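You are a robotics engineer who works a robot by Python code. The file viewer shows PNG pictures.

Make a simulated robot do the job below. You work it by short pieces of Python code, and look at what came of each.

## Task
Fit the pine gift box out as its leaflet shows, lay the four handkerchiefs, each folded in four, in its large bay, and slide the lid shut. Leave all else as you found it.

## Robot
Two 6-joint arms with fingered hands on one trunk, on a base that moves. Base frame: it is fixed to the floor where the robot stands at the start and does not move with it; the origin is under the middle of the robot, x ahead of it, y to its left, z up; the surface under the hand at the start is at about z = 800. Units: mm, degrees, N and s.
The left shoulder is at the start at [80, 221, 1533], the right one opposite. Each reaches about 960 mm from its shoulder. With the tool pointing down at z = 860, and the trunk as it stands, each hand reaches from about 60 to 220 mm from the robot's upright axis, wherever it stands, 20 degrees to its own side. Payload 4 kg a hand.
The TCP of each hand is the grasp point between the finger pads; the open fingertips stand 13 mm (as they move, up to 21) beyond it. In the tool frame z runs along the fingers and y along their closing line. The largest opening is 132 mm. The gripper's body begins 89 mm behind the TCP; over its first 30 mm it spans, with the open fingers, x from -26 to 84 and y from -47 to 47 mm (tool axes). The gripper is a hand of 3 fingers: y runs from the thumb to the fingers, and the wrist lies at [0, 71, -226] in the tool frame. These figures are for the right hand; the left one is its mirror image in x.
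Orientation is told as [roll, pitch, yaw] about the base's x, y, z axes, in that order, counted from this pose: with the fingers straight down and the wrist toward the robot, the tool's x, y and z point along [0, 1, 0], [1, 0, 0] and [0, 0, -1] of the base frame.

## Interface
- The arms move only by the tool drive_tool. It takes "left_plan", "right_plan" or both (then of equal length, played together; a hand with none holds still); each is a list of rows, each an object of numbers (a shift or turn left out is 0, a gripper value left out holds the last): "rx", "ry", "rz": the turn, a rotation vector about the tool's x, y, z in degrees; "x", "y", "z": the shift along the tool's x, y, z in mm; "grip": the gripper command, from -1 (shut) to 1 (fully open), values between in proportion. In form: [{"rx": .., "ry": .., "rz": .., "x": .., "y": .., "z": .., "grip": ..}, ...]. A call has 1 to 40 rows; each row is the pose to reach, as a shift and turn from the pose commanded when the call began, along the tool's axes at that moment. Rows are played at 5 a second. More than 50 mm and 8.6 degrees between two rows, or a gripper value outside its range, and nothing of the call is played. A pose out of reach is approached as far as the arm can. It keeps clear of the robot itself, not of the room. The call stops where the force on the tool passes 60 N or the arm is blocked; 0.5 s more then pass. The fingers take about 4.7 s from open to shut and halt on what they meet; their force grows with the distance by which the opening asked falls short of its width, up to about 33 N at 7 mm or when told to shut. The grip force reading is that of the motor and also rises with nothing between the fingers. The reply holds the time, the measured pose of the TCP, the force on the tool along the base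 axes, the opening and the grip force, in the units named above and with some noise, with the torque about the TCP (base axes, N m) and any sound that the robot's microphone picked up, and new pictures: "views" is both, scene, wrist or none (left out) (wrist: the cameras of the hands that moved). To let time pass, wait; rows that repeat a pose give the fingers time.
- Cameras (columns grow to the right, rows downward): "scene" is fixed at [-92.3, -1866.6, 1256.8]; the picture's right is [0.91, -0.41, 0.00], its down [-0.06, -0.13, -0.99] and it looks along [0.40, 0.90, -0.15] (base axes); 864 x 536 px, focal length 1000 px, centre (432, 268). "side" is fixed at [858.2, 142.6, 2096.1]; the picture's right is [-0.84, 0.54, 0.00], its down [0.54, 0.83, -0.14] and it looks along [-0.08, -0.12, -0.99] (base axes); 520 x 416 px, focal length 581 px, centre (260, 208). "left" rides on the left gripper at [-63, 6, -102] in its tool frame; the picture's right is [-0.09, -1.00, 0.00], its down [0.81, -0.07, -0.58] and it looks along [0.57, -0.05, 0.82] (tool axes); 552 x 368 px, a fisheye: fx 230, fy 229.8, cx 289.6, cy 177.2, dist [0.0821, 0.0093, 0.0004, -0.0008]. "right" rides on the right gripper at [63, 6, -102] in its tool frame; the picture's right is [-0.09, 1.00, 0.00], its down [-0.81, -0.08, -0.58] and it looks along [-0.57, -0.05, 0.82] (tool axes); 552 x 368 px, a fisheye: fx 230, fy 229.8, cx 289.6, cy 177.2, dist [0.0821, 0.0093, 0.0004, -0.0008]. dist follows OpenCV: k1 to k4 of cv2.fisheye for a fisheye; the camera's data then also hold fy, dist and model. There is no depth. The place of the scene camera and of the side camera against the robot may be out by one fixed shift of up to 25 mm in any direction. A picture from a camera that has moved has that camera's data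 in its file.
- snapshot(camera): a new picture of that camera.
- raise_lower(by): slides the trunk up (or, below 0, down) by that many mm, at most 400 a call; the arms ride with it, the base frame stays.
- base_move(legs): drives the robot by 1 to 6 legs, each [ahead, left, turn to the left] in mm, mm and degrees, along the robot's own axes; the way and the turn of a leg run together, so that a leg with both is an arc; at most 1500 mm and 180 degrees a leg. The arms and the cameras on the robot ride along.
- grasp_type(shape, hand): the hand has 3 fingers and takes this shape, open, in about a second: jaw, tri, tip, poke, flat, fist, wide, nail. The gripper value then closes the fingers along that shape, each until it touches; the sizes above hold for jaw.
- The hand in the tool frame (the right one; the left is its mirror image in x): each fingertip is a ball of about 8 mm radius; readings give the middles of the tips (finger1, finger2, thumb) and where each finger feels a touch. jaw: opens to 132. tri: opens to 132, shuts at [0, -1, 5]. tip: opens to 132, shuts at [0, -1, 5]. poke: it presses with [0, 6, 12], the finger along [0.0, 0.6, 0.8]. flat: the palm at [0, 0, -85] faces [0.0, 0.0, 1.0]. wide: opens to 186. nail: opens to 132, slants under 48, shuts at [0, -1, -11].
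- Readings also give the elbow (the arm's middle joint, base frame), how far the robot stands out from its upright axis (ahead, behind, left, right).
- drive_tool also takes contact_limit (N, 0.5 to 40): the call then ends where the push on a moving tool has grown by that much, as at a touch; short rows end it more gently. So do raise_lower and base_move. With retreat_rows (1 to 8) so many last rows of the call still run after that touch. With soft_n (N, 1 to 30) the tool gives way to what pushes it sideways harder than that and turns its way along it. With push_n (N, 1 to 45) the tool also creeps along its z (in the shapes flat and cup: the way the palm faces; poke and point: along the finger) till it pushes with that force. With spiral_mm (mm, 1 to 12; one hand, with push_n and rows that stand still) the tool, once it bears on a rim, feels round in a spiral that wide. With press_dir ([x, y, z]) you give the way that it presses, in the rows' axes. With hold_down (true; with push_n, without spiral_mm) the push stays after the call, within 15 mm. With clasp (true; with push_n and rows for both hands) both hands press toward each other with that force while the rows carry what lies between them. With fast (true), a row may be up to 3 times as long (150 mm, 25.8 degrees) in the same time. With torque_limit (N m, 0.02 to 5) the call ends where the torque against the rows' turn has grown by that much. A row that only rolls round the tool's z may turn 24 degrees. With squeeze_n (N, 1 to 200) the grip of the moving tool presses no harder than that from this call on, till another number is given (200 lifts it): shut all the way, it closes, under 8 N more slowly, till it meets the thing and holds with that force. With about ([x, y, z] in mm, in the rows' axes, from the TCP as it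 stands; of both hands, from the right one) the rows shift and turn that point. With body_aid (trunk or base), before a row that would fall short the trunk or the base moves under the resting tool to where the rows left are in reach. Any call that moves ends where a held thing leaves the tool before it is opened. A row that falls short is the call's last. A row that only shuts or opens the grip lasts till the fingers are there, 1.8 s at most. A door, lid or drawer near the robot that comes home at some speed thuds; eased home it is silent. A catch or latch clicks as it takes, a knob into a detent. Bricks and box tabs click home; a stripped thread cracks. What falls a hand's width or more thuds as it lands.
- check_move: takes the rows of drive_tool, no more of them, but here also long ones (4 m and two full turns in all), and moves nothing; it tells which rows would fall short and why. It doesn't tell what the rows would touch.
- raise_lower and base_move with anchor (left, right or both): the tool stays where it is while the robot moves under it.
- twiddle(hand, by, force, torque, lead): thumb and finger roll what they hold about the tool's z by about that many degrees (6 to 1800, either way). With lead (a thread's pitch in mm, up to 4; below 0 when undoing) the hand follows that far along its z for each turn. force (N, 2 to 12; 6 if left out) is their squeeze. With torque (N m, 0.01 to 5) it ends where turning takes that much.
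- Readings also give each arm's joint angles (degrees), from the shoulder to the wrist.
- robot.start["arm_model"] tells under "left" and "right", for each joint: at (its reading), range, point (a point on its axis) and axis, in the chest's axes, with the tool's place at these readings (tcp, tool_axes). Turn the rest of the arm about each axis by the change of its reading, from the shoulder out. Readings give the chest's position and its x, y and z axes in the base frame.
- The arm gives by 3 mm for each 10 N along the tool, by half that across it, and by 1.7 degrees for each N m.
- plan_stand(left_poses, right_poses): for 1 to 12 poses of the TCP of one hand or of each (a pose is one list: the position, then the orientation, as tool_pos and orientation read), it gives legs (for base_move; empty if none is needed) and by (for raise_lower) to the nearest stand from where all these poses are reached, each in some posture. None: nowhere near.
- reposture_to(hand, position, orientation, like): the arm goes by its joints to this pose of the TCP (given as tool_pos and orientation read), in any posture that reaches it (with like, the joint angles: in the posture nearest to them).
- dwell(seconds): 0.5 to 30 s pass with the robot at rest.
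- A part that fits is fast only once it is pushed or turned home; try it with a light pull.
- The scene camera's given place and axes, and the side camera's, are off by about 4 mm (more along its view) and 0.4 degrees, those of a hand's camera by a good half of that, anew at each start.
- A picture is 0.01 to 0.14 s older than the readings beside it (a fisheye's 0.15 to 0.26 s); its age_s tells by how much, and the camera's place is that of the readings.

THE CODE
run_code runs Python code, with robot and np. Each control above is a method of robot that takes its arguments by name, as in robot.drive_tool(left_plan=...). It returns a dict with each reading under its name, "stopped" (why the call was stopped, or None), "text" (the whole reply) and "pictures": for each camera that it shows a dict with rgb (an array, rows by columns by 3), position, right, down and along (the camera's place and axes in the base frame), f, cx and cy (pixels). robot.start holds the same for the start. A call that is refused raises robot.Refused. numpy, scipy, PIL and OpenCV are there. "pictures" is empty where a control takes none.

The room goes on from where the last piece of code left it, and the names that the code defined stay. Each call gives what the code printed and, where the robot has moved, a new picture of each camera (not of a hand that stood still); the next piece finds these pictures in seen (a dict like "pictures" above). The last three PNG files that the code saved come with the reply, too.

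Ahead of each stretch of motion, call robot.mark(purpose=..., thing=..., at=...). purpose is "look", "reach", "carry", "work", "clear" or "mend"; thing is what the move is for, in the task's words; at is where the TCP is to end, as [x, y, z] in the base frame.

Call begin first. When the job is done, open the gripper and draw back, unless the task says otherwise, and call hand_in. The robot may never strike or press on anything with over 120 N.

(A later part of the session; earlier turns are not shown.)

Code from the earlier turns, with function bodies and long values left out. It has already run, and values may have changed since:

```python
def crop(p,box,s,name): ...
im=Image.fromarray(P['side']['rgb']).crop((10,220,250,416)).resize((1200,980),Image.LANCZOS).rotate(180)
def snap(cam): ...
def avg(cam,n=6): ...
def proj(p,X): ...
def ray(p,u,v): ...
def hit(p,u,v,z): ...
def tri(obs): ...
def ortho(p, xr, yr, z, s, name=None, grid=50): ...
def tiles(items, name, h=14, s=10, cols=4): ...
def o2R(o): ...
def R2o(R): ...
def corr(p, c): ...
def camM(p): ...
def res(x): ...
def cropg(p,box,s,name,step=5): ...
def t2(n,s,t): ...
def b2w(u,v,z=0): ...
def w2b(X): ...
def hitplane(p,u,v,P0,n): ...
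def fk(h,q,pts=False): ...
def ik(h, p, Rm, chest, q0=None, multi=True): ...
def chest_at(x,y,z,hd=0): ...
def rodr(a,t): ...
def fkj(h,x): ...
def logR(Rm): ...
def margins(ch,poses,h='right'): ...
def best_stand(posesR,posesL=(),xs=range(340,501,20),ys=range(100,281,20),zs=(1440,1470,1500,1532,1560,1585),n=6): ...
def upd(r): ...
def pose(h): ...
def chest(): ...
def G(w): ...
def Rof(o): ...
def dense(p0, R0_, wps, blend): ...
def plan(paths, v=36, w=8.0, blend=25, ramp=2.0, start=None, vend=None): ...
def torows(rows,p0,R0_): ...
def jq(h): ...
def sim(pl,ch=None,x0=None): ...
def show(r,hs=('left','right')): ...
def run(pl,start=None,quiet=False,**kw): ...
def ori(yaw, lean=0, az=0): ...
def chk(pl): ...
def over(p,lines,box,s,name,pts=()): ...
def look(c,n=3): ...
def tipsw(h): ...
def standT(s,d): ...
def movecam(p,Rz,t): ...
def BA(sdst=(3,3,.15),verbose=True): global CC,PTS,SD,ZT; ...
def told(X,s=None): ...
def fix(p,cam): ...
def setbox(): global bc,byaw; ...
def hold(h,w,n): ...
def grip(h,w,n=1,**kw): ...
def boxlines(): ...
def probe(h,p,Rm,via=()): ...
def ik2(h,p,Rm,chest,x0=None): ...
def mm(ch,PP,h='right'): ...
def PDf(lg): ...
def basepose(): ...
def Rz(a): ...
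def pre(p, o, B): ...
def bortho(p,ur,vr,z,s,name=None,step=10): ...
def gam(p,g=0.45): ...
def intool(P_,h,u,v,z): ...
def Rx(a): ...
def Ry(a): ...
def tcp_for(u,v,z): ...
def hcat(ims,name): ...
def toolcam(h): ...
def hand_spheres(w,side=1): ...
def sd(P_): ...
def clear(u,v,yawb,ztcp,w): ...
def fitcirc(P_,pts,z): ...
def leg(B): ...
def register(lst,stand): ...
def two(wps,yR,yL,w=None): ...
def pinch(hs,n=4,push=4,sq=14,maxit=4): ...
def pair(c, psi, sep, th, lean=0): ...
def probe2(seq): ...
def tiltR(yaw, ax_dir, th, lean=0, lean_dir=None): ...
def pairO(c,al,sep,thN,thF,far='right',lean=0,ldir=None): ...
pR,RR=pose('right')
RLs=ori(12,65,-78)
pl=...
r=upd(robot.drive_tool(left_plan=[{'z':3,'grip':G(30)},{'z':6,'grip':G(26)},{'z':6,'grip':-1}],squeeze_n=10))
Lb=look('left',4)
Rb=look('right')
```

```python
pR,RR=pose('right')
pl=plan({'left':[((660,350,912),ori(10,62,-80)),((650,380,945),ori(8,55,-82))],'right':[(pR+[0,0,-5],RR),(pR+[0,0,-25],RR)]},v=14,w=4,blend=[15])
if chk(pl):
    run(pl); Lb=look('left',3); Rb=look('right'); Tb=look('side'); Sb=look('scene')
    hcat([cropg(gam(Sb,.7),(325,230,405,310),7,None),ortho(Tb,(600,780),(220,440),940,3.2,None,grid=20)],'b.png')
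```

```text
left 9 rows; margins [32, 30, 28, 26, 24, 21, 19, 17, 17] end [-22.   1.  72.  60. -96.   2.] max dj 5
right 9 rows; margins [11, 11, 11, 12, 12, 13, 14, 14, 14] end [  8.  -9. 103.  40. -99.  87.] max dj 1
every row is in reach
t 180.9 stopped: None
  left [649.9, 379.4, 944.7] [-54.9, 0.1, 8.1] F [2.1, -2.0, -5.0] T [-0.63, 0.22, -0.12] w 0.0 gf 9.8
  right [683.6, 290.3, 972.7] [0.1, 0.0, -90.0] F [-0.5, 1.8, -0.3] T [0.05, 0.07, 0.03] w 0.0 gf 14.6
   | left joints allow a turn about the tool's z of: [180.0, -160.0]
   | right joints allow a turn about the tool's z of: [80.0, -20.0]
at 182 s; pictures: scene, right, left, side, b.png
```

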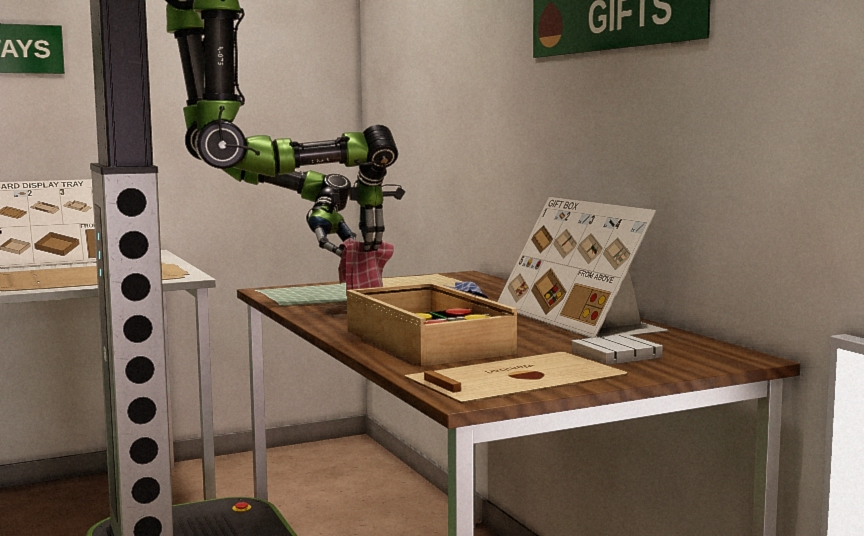

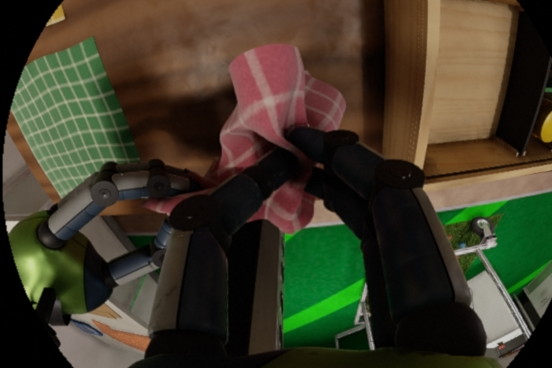

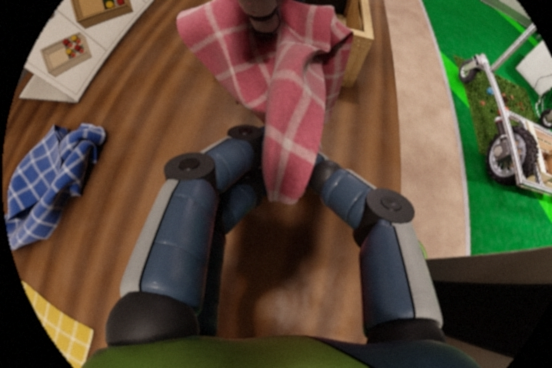

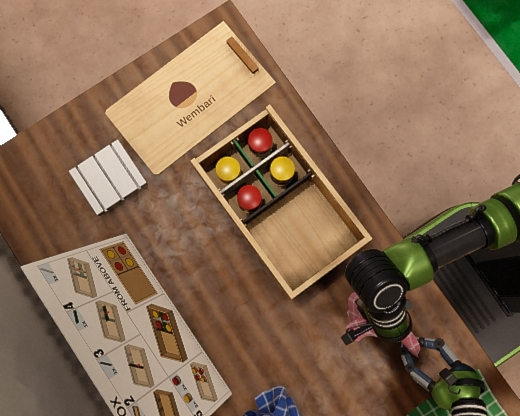

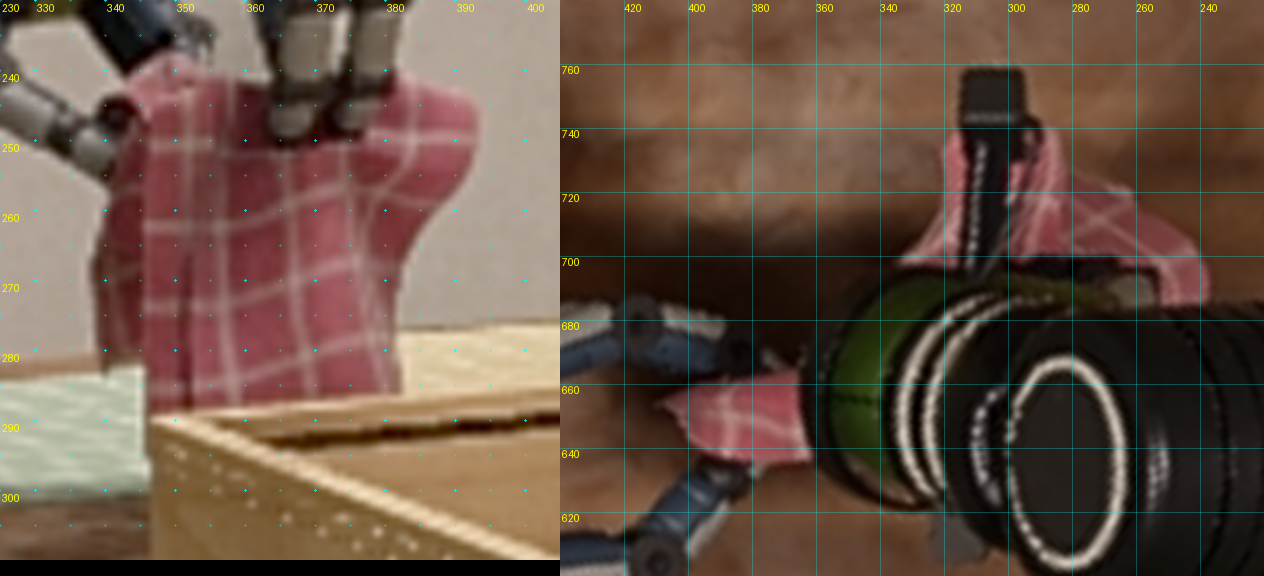

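```python
pR,RR=pose('right')
wR_=[(765,280,950),(770,280,925),(745,303,893),(700,347,848),(668,382,821)]
dl=[(-35,88,-20),(-36,89,-12),(-37,89,-6),(-38,89,0),(-38,89,3)]; ln=[52,48,44,38,35]
pl=plan({'right':[(np.array(w,float),RR) for w in wR_],'left':[(np.array(w,float)+d,ori(4,l,-86)) for w,d,l in zip(wR_,dl,ln)]},v=[22,12,14,14,12],w=4,blend=[8,8,15,15])
if chk(pl):
    run(pl); Lb=look('left',3); Rb=look('right'); Tb=look('side')
    hcat([ortho(Rb,(560,830),(200,540),804,2.4),ortho(Tb,(560,830),(200,540),804,2.4)],'a.png')
```

```text
right 22 rows; margins [15, 15, 16, 17, 18, 20, 21, 23, 25, 26, 28, 30, 30, 30, 29, 29, 28, 28, 27, 27, 26, 26] end [ -9.  -5.  73.  43. -68.  82.] max dj 5
left 22 rows; margins [17, 16, 16, 16, 16, 17, 18, 18, 19, 19, 19, 19, 19, 19, 19, 19, 19, 19, 19, 19, 19, 19] end [-17.   5.  55.  40. -94.  -2.] max dj 8
every row is in reach
t 186.5 stopped: None
  right [667.4, 381.6, 820.7] [0.0, 0.0, -90.0] F [-0.9, 1.3, 0.5] T [0.23, 0.08, 0.03] w 0.0 gf 14.1
  left [629.9, 470.6, 823.8] [-35.1, 0.0, 4.1] F [2.4, -2.2, -4.3] T [-0.36, 0.25, -0.03] w 0.0 gf 9.9
   | left joints allow a turn about the tool's z of: [170.0, -160.0]
   | right joints allow a turn about the tool's z of: [60.0, -280.0]
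at 186 s; pictures: scene, right, left, side, a.png
```

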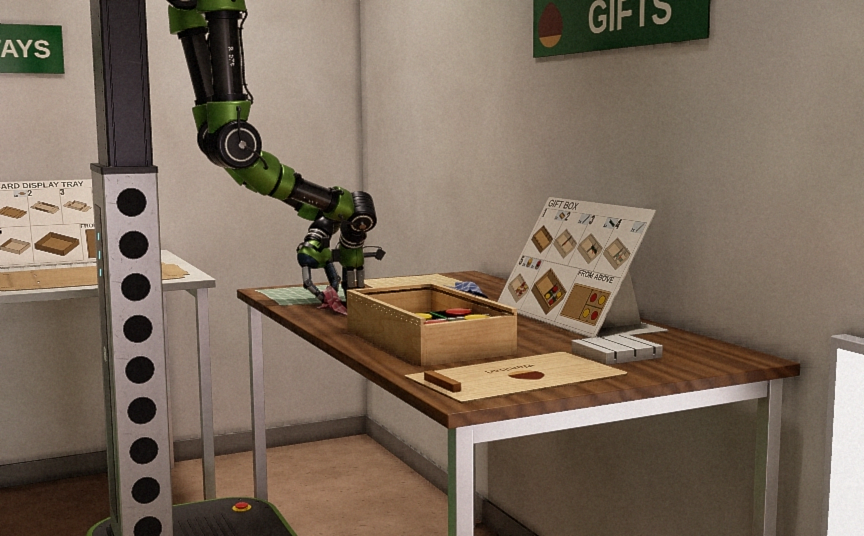

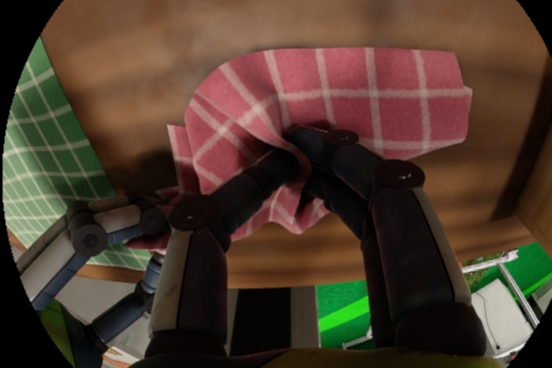

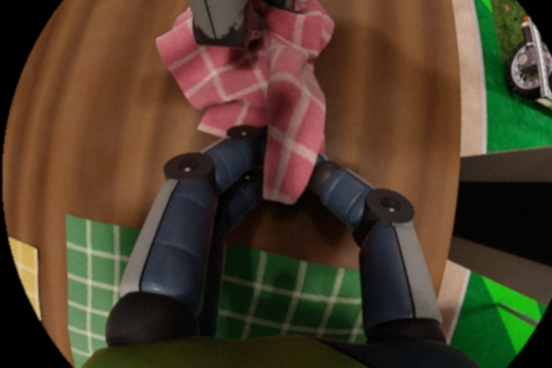

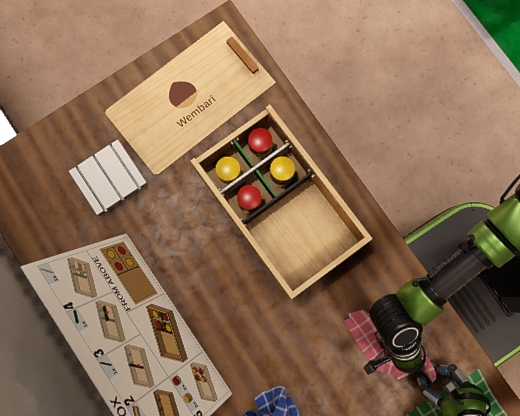

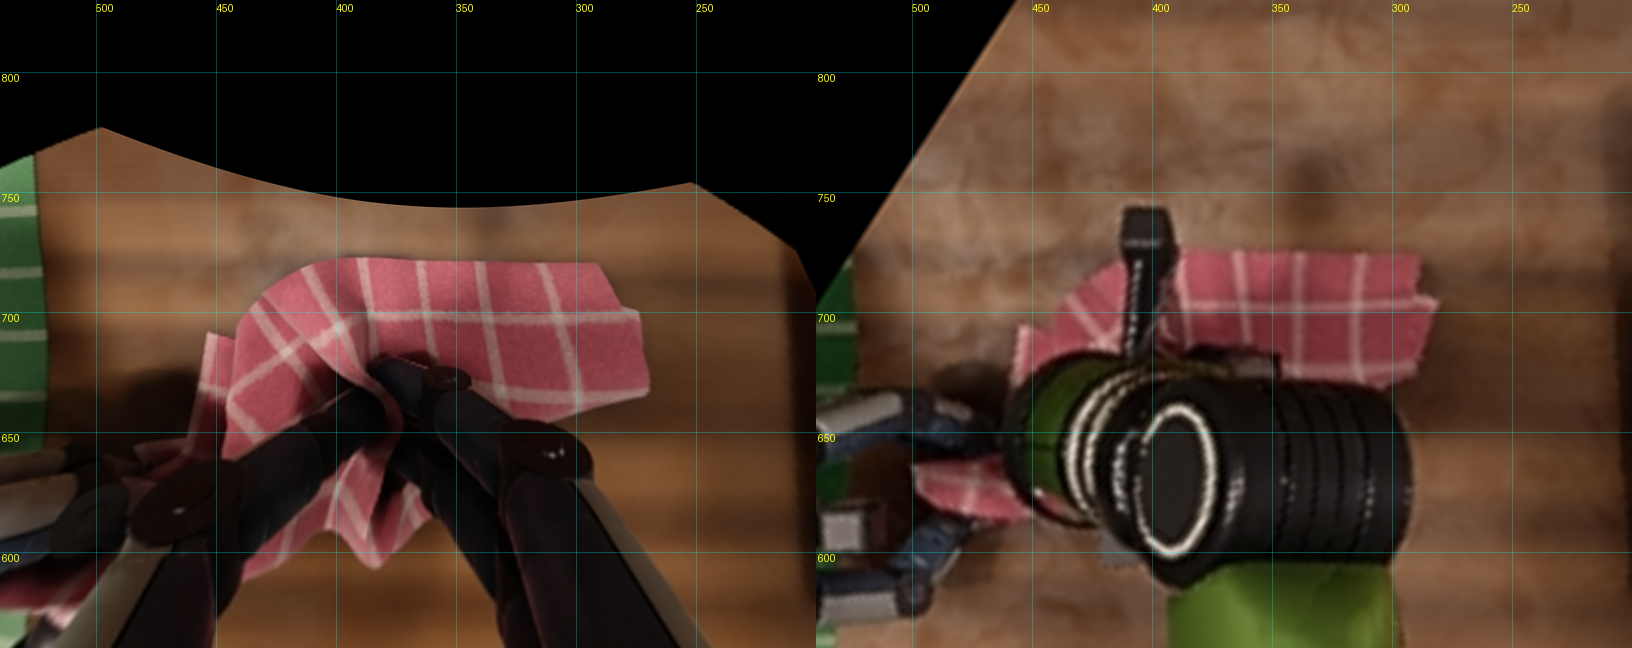

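```python
grip('right',30,1)
pR,RR=pose('right')
pl=plan({'right':[(pR+[0,0,45],RR,46),((655,310,875),ori(-45,5,0),46),((645,285,868),ori(-10,12,0),46)]},v=[14,30,30],blend=[12,15])
if chk(pl):
    run(pl); Lb=look('left',3); Rb=look('right'); Tb=look('side'); Sb=look('scene')
    hcat([ortho(Rb,(560,800),(200,500),806,2.8),ortho(Tb,(560,800),(200,500),806,2.8)],'a.png'); cropg(gam(Rb,.75),(160,0,460,220),4,'b.png')
```

```text
t 187.4 stopped: None
  right [668.0, 381.2, 820.6] [0.1, -0.1, -90.0] F [0.8, -0.8, -0.3] T [0.15, 0.12, 0.04] w 31.4 gf 0.0
   | left_mean force: [1.68, -1.01, -3.74]
   | right_mean force: [0.08, 0.16, -0.09]
   | right joints allow a turn about the tool's z of: [60.0, -280.0]
right 16 rows; margins [26, 25, 24, 24, 23, 24, 24, 19, 15, 11, 9, 8, 7, 7, 7, 7] end [  -2.   -9.   88.    7. -106.   11.] max dj 8
every row is in reach
t 191.0 stopped: None
  right [644.3, 285.5, 868.1] [2.2, -11.5, -10.4] F [-0.7, -0.9, -1.0] T [0.12, -0.1, -0.02] w 46.7 gf 0.1
   | right joints allow a turn about the tool's z of: [150.0, -180.0]
at 191 s; pictures: scene, right, side, a.png, b.png
```

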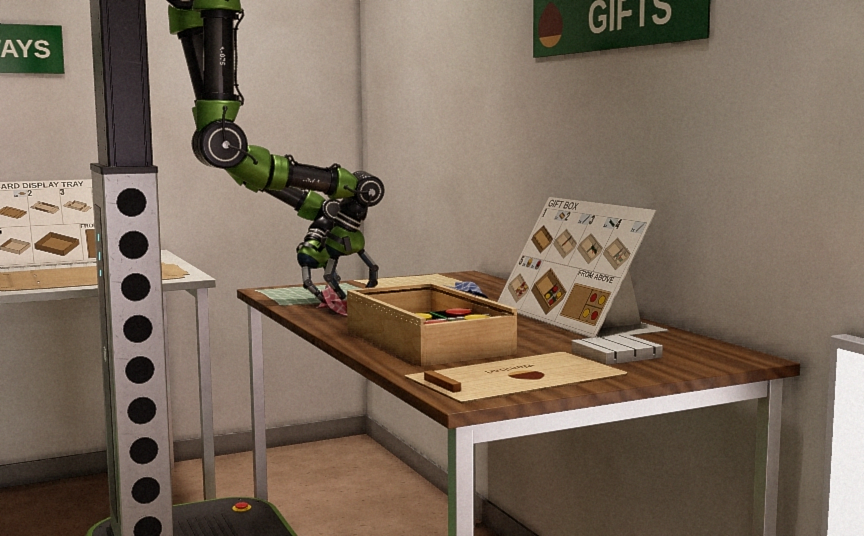

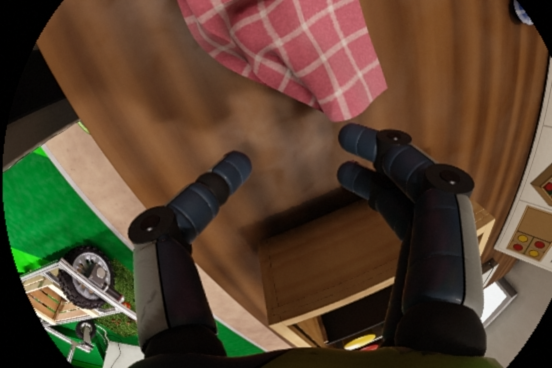

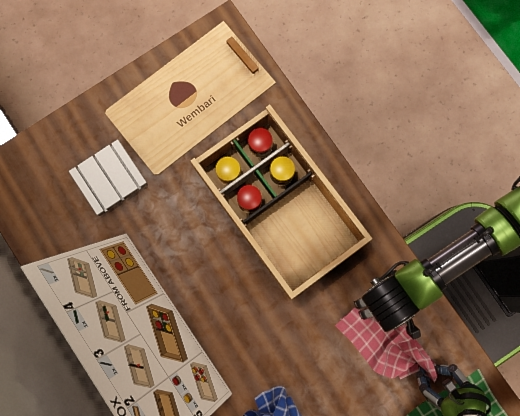

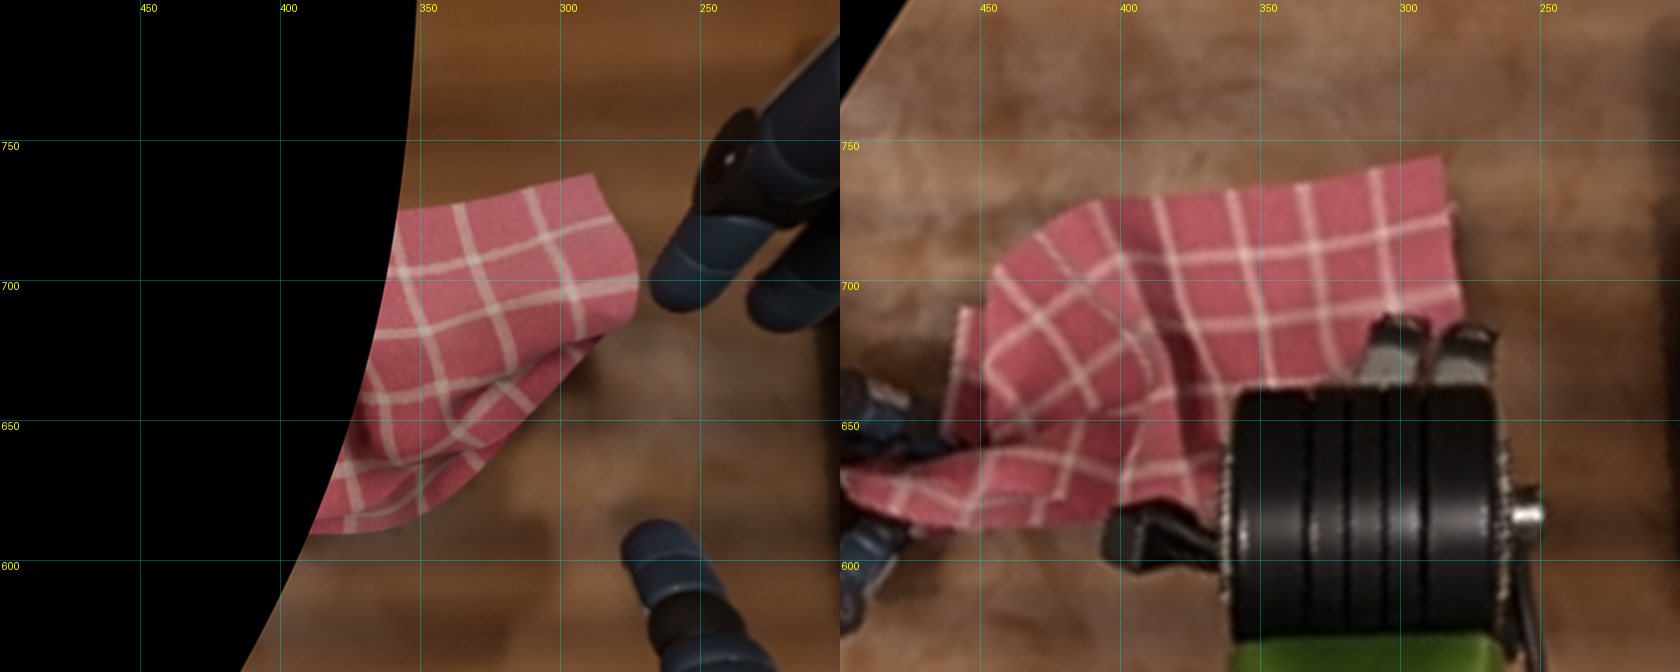

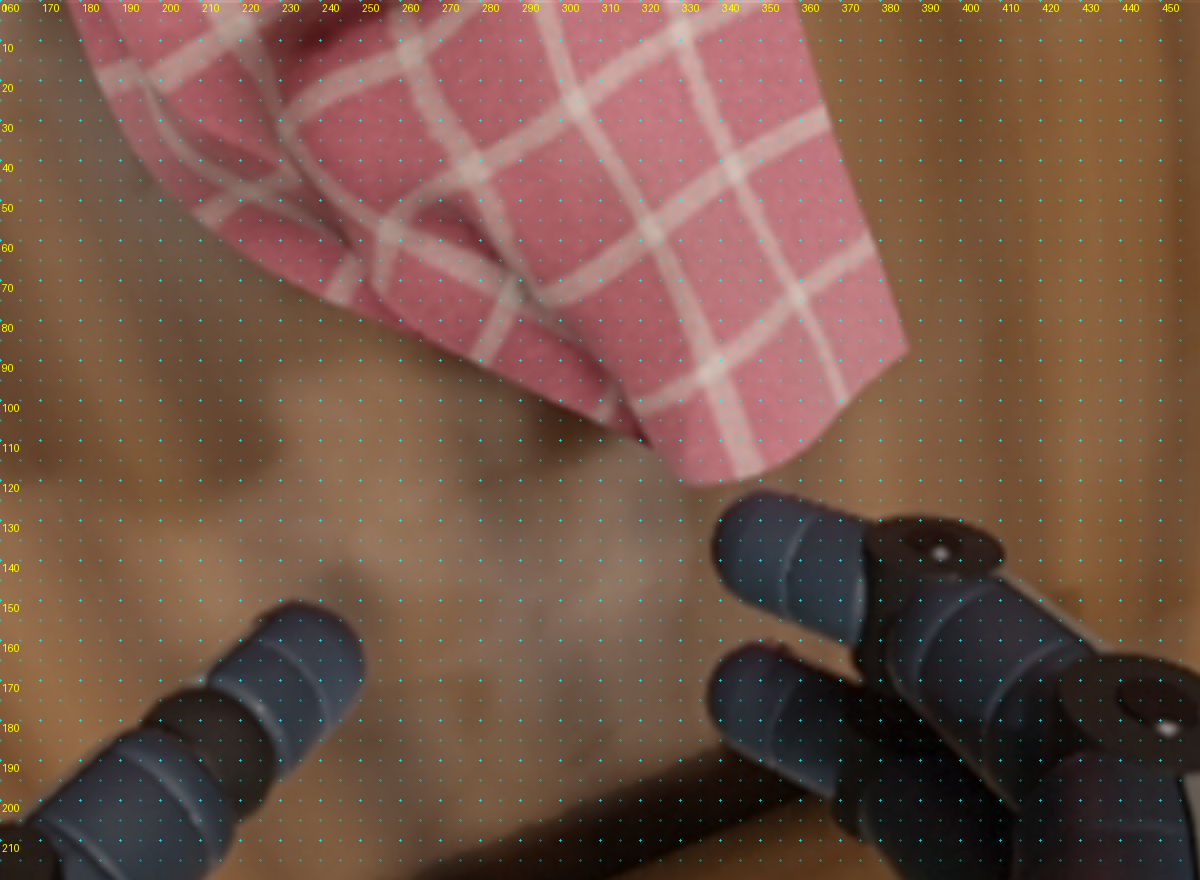

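```python
pl=plan({'right':[((712,312,850),ori(-70),33),((721,317,819),ori(-82),33)]},v=[30,14],blend=12)
if chk(pl):
    run(pl); pinch(['right'],n=6,sq=10)
    pR,RR=pose('right')
    pl=plan({'right':[((712,312,880),RR),((715,308,915),RR),((750,312,885),RR),((805,335,826),RR)]},v=[16,14,14,14],blend=[10,12,15])
    pL=pose('left')[0]; print([round(np.linalg.norm(r_[0]-pL)) for r_ in pl['right']])
    Rb=look('right'); cropg(gam(Rb,.75),(160,40,460,260),4,'b.png')
```

```text
right 12 rows; margins [7, 7, 8, 9, 11, 14, 17, 20, 24, 29, 33, 34] end [  3.   5.  62.  40. -79.  67.] max dj 7
every row is in reach
t 194.0 stopped: None
  right [720.8, 316.5, 819.0] [0.1, 0.0, -82.0] F [-0.3, -0.6, -0.7] T [0.1, -0.04, 0.0] w 32.3 gf 0.1
   | right joints allow a turn about the tool's z of: [80.0, -260.0]
t 195.4 stopped: None
  right [721.3, 316.6, 815.7] [0.1, -0.1, -82.0] F [0.7, -1.9, 4.1] T [0.09, 0.25, 0.03] w 32.6 gf 0.1
   | left_mean force: [0.98, 0.2, -3.38]
   | right_mean force: [0.55, -1.28, 2.24]
   | right joints allow a turn about the tool's z of: [80.0, -260.0]
t 198.2 stopped: None
  right [722.2, 316.6, 816.2] [0.2, -0.1, -82.0] F [0.5, -0.9, 2.2] T [0.08, 0.04, 0.02] w 0.0 gf 9.5
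   | left_mean force: [1.02, 0.17, -3.39]
   | right_mean force: [0.58, -0.96, 2.5]
   | right joints allow a turn about the tool's z of: [80.0, -260.0]
[180, 180, 181, 183, 187, 192, 199, 205, 205, 207, 208, 209, 210, 212, 214, 218, 221, 222]
at 198 s; pictures: scene, right, side, b.png
```

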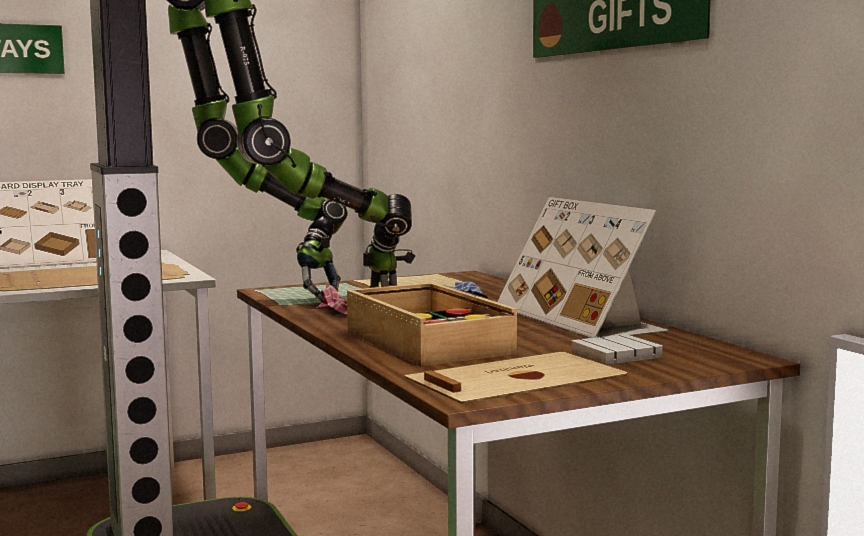

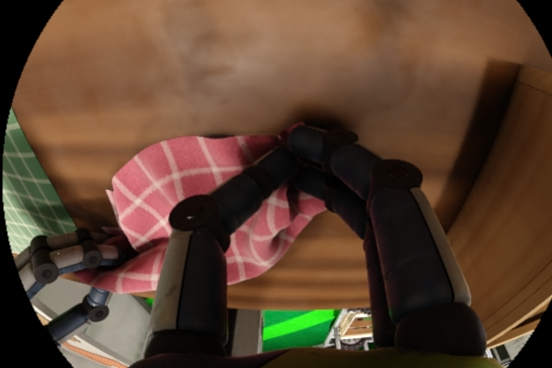

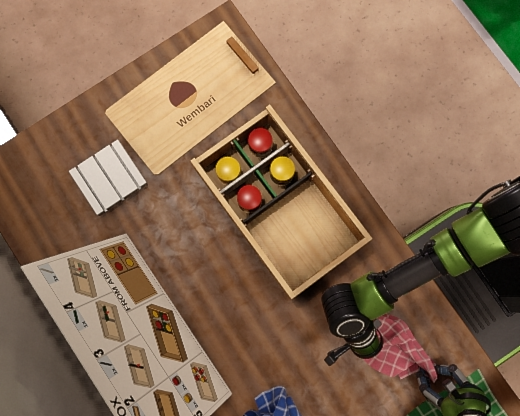

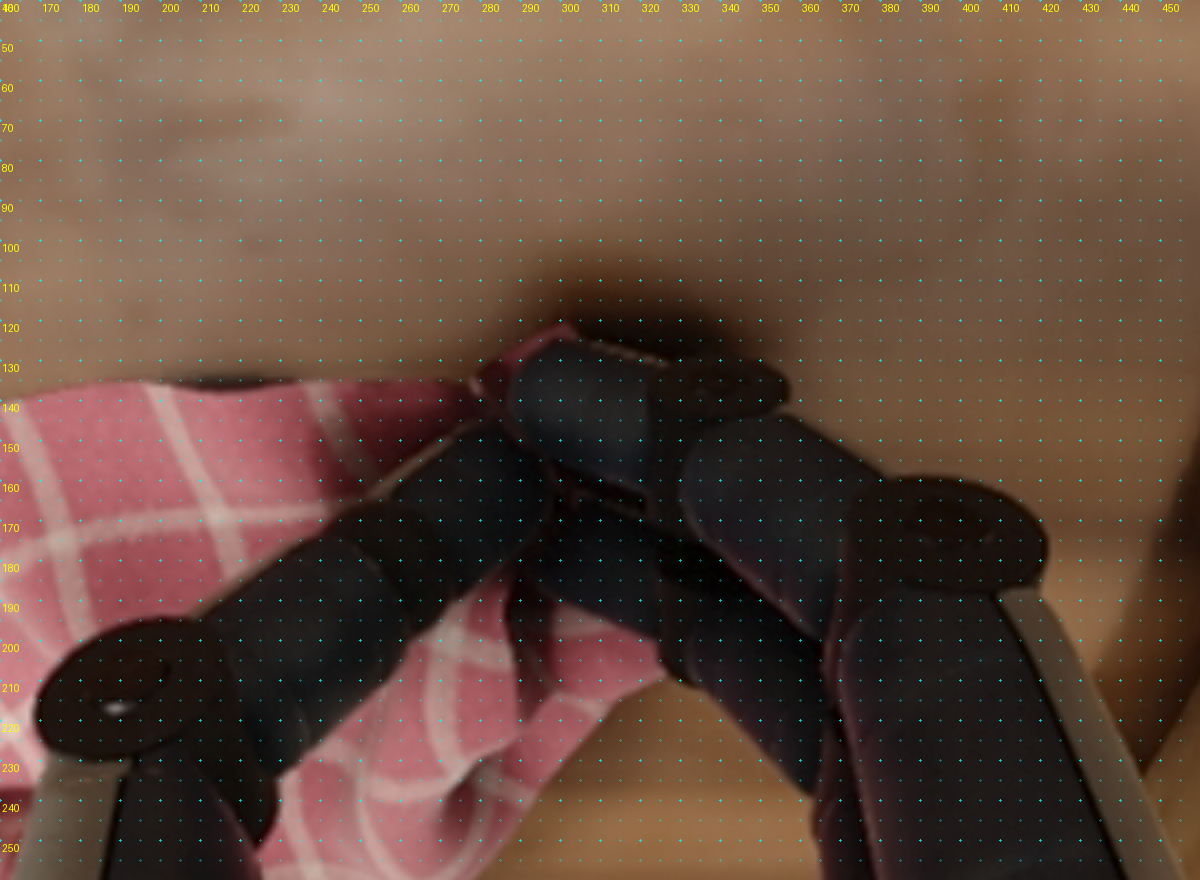

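```python
pl=plan({'right':[((712,320,875),RR),((712,326,912),RR),((742,328,880),RR),((783,348,824),RR)]},v=[16,14,14,14],blend=[10,12,15])
print([round(np.linalg.norm(r_[0]-pL)) for r_ in pl['right']])
if chk(pl):
    run(pl); Rb=look('right'); Tb=look('side')
    hcat([ortho(Rb,(560,830),(230,500),806,2.8),ortho(Tb,(560,830),(230,500),806,2.8)],'a.png')
```

```text
[179, 178, 177, 178, 179, 182, 185, 188, 188, 189, 189, 189, 190, 191, 194, 196, 197]
right 17 rows; margins [34, 33, 30, 28, 26, 24, 23, 23, 24, 26, 28, 30, 32, 34, 37, 39, 39] end [ -2.  16.  48.  42. -74.  68.] max dj 5
every row is in reach
t 202.0 stopped: None
  right [781.8, 348.1, 822.7] [0.0, -0.1, -81.9] F [-0.5, -0.6, 0.5] T [0.1, -0.04, -0.01] w 0.0 gf 10.1
   | right joints allow a turn about the tool's z of: [80.0, -60.0]
at 202 s; pictures: scene, right, side, a.png
```

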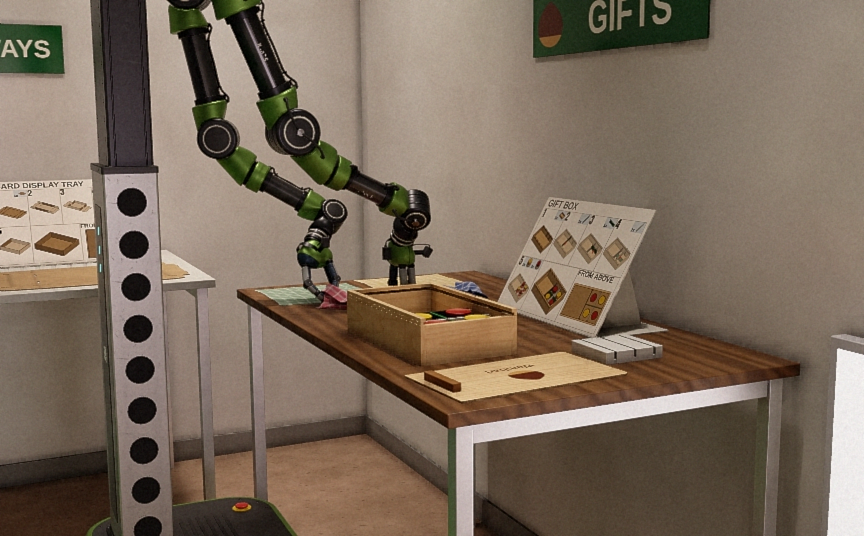

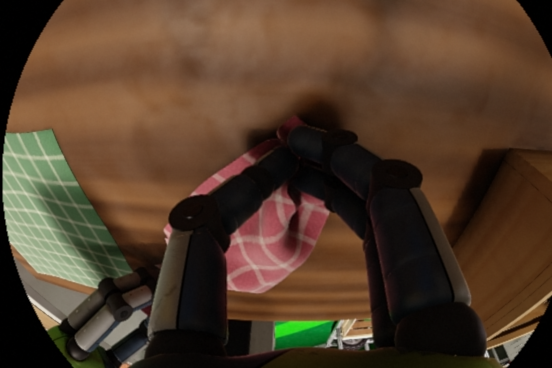

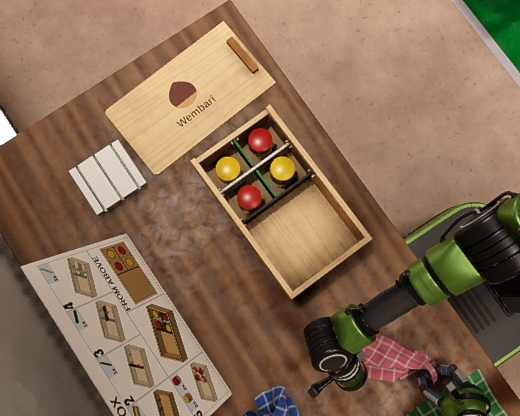

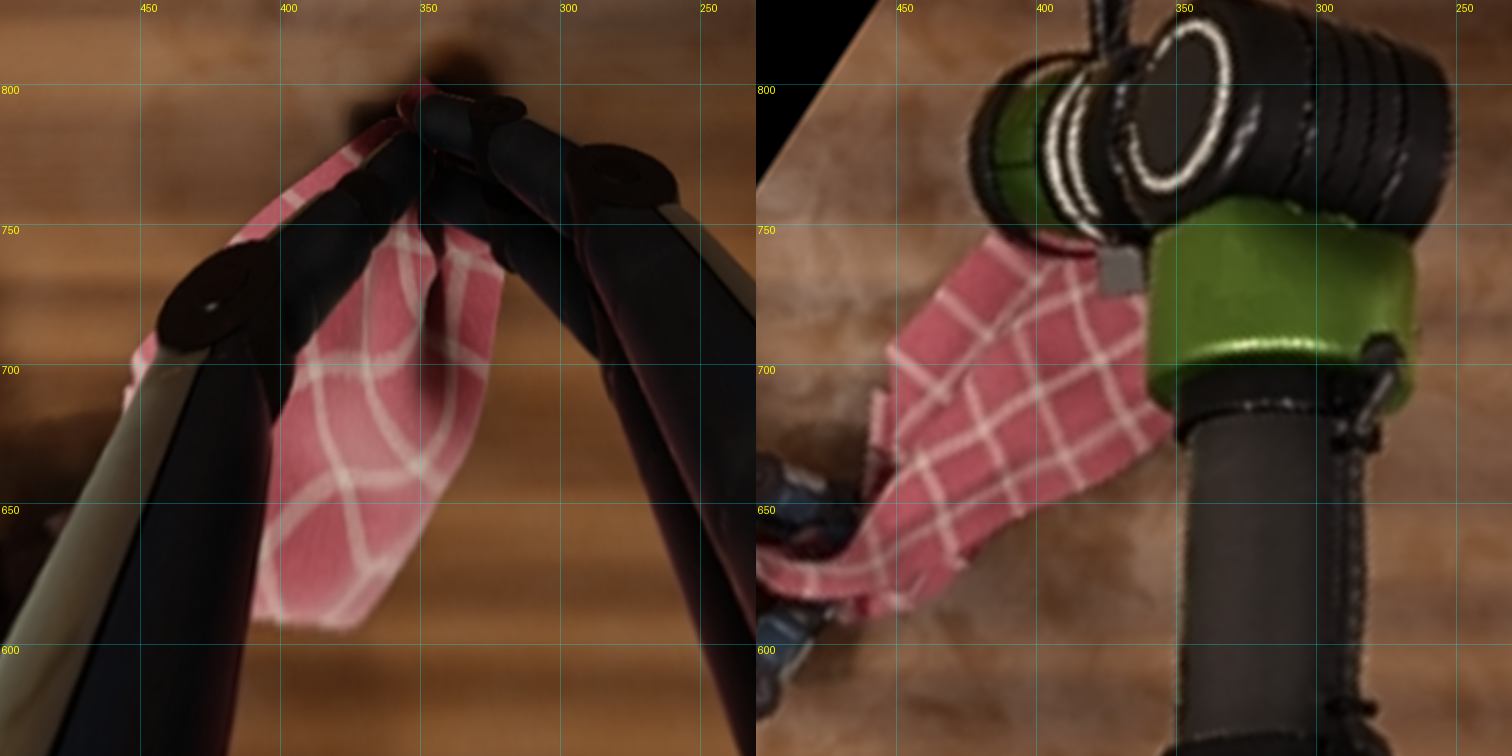

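```python
pR,RR=pose('right'); pL,RL=pose('left')
pl=plan({'right':[(pR+[-25,-8,70],RR),(pR+[-55,-28,140],RR)],'left':[(pL+[-10,-5,70],ori(10,35,-70)),(pL+[-30,-10,136],ori(20,42,-55))]},v=18,blend=[20])
print([round(np.linalg.norm(a[0]-b[0])) for a,b in zip(pl['right'],pl['left'])])
if chk(pl):
    run(pl); Rb=look('right'); Tb=look('side'); Sb=look('scene',4); Lb=look('left')
    hcat([cropg(gam(Sb,.7),(305,225,405,315),7,None),cropg(gam(Rb,.7),(170,100,370,300),3.15,None)],'b.png')
```

```text
[195, 193, 191, 189, 187, 187, 187, 188, 189, 189, 190]
right 11 rows; margins [38, 36, 33, 30, 27, 24, 22, 19, 17, 15, 14] end [  2.  -1.  94.  40. -99.  84.] max dj 7
left 11 rows; margins [19, 19, 18, 18, 19, 20, 18, 15, 13, 11, 10] end [-24. -21. 104.  47. -84.  23.] max dj 7
every row is in reach
t 204.8 stopped: None
  right [727.2, 319.9, 962.4] [0.2, 0.0, -82.0] F [0.1, -0.8, -0.3] T [0.12, 0.02, -0.01] w 0.0 gf 9.8
  left [600.6, 461.1, 959.8] [-40.8, -9.7, 23.7] F [1.4, -0.9, -3.8] T [-0.24, 0.08, -0.1] w 0.0 gf 10.0
   | left joints allow a turn about the tool's z of: [220.0, -110.0]
   | right joints allow a turn about the tool's z of: [80.0, -30.0]
at 205 s; pictures: scene, right, left, side, b.png
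```

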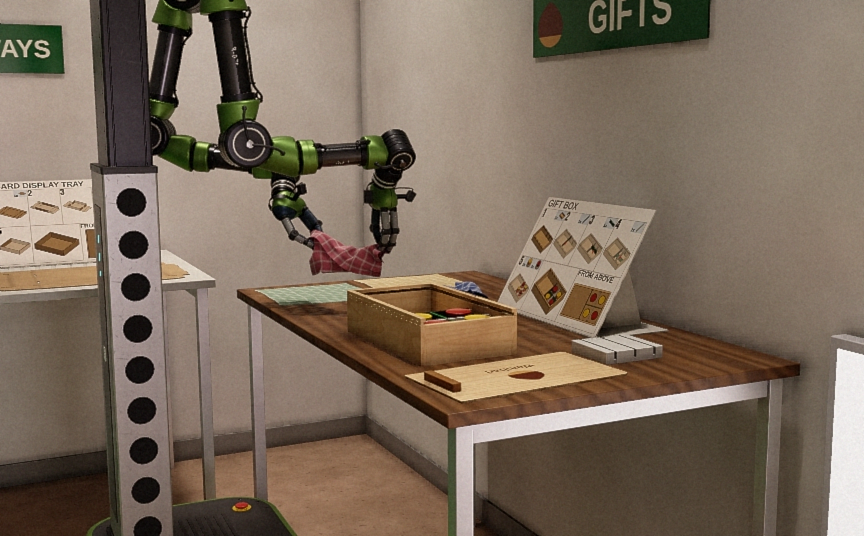

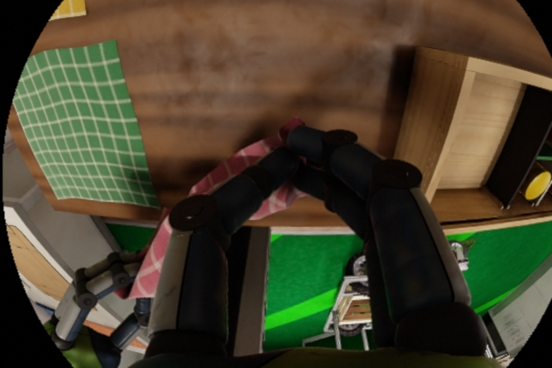

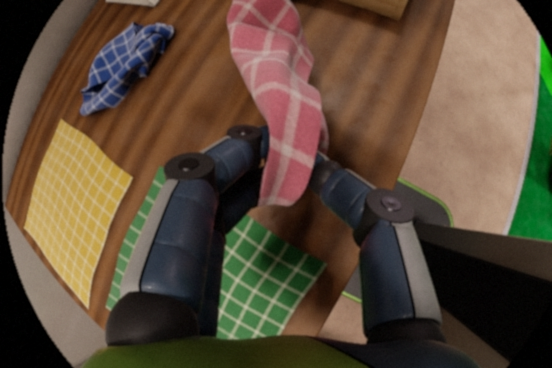

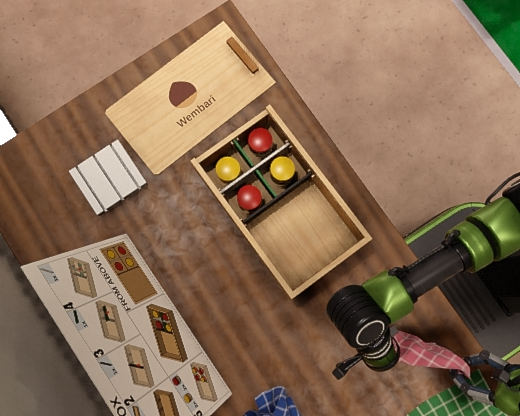

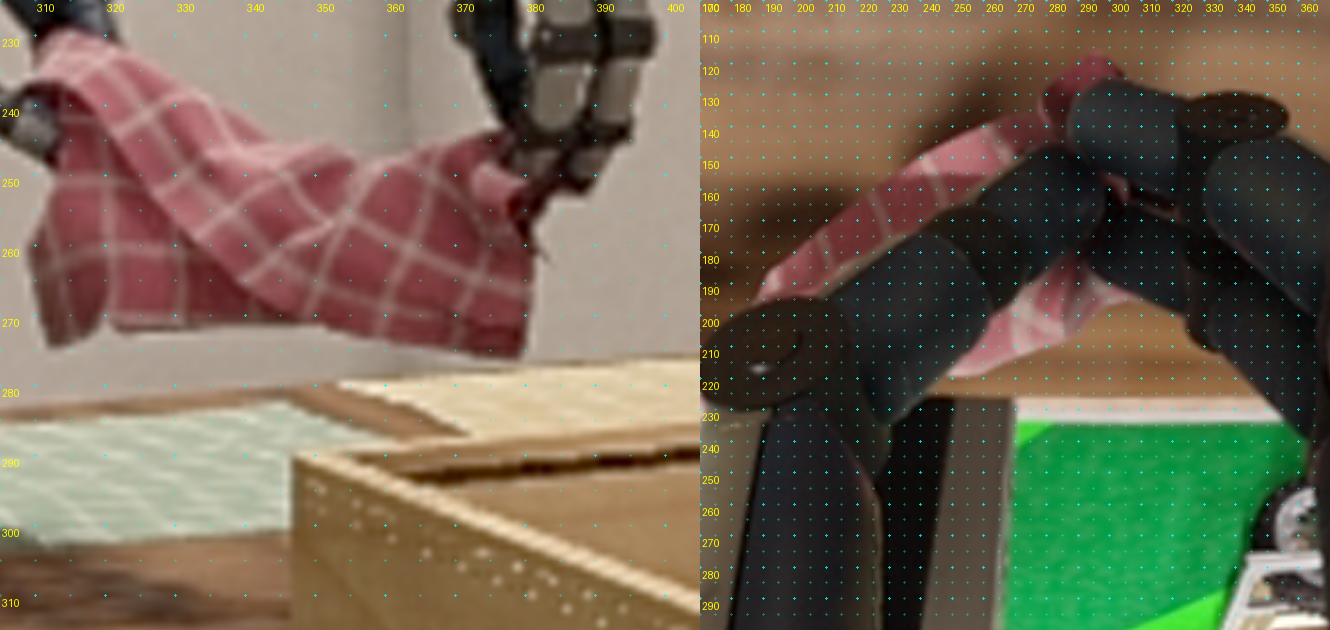

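```python
import inspect
print(pose('left'), pose('right'), basepose(), chest())
ps=look('scene',4); pd=look('side',4); pl_=look('left',3); pr_=look('right',3)
from PIL import Image
Image.fromarray(ps['rgb'].astype('uint8')).save('s.png')
Image.fromarray(pd['rgb'].astype('uint8')).resize((1040,832),Image.LANCZOS).save('d.png')
Image.fromarray(np.hstack([pl_['rgb'],pr_['rgb']]).astype('uint8')).resize((1656,552),Image.LANCZOS).save('w.png')
```

```text
(array([600.6, 461.1, 959.8]), array([[-0.2 ,  0.9 ,  0.38],
       [ 0.74,  0.4 , -0.55],
       [-0.64,  0.17, -0.75]])) (array([727.2, 319.9, 962.4]), array([[ 0.99,  0.14,  0.  ],
       [ 0.14, -0.99,  0.  ],
       [ 0.  ,  0.  , -1.  ]])) [282.5 485.1  -0.2] (array([ 286.8,  485.6, 1584.9]), array([[ 1.,  0.,  0.],
       [-0.,  1., -0.],
       [-0.,  0.,  1.]]))
at 205 s; pictures: s.png, d.png, w.png
```

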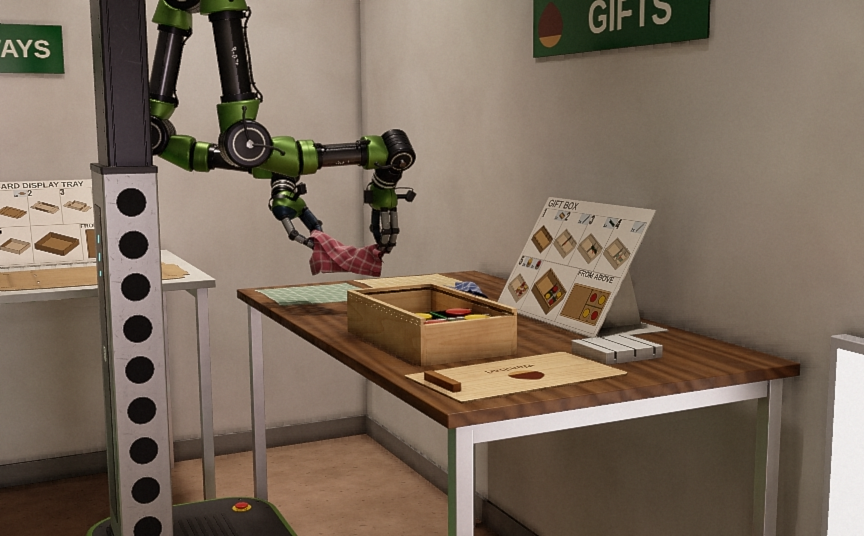

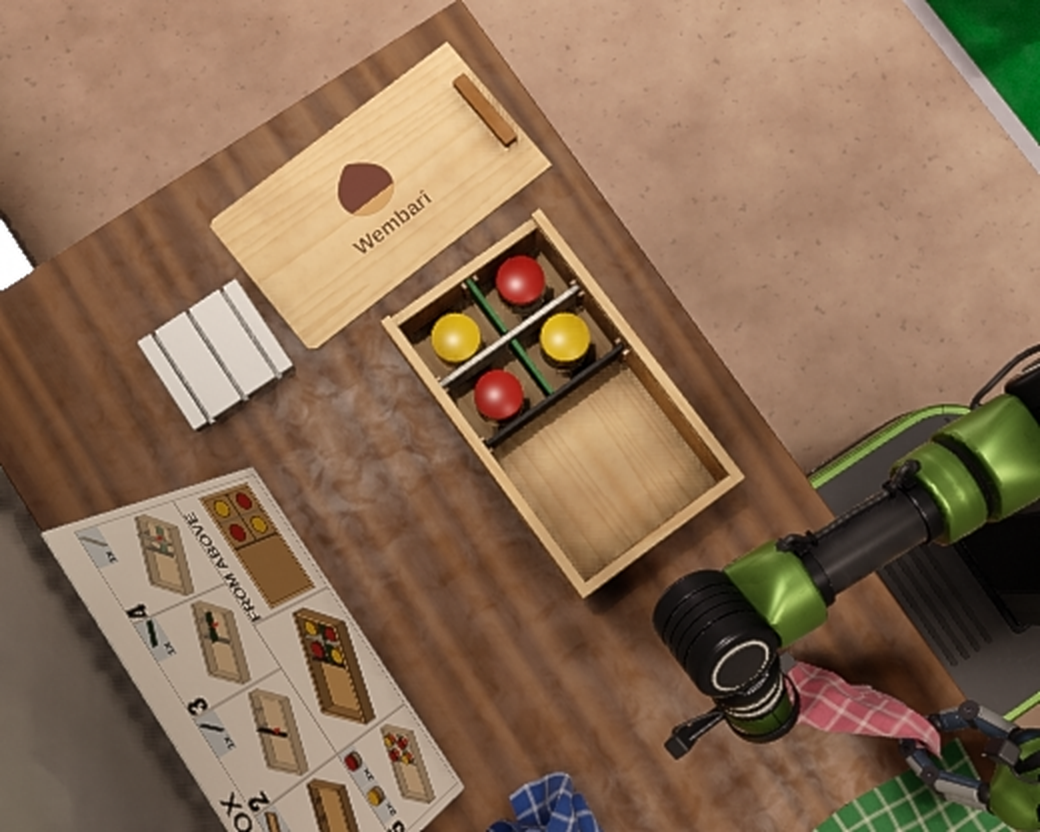

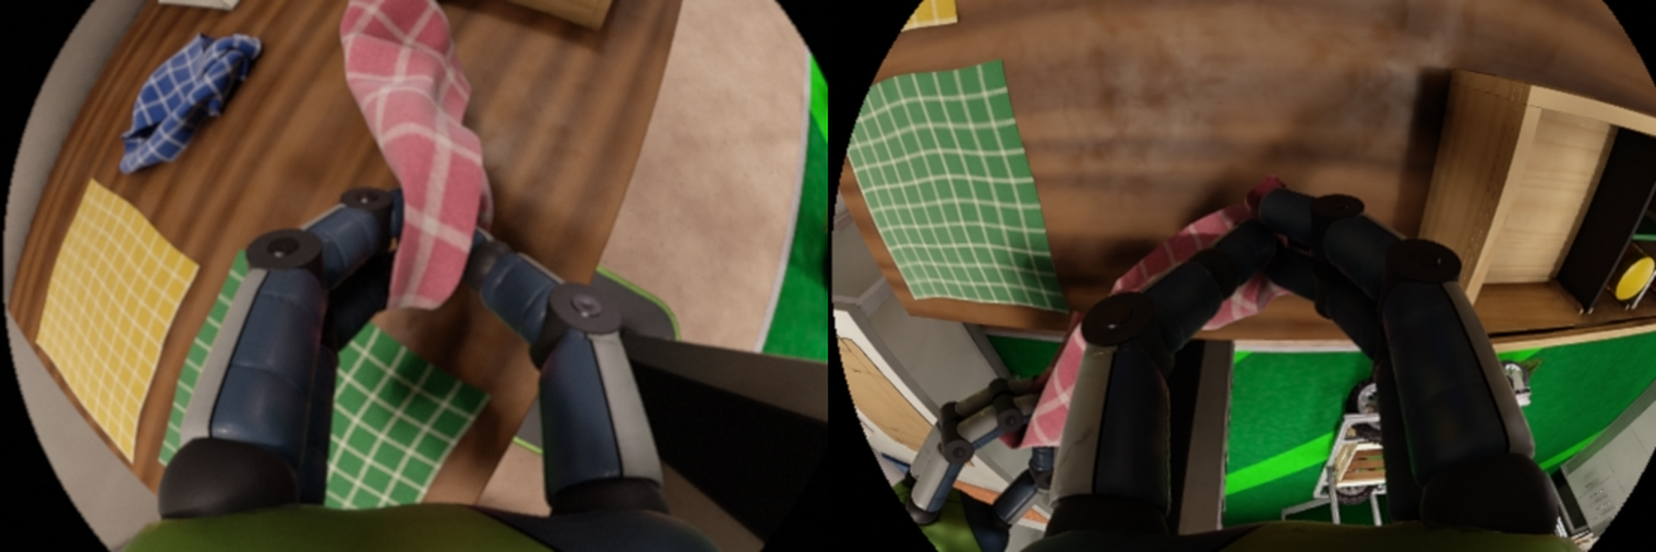

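```python
ps=look('scene',12); pd=look('side',8)
im=Image.fromarray(gam(ps['rgb']).astype('uint8') if 'gam' in globals() else ps['rgb'].astype('uint8')).crop((275,195,415,295)).resize((1400,1000),Image.LANCZOS); im.save('s.png')
im=Image.fromarray(pd['rgb'].astype('uint8')).crop((370,310,520,416)).resize((1200,848),Image.LANCZOS); im.save('d.png')
import dis
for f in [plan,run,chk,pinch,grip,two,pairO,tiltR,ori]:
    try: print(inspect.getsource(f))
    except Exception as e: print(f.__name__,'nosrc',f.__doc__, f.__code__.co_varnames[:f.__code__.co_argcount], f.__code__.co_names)
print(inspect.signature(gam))
```

```text
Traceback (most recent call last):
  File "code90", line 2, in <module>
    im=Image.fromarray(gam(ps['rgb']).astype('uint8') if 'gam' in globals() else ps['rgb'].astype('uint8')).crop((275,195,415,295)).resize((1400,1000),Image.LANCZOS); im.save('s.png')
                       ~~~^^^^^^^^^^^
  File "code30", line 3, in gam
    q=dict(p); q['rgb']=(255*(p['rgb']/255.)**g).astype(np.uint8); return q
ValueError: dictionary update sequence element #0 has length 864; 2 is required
at 205 s; pictures: none, as the robot has not moved
```

```python
ps=look('scene',12); pd=look('side',8)
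im=Image.fromarray(gam(ps)['rgb'].astype('uint8')).crop((275,195,415,295)).resize((1400,1000),Image.LANCZOS); im.save('s.png')
im=Image.fromarray(pd['rgb'].astype('uint8')).crop((370,310,520,416)).resize((1200,848),Image.LANCZOS); im.save('d.png')
```

```text
(p, g=0.45)
at 205 s; pictures: s.png, d.png
```

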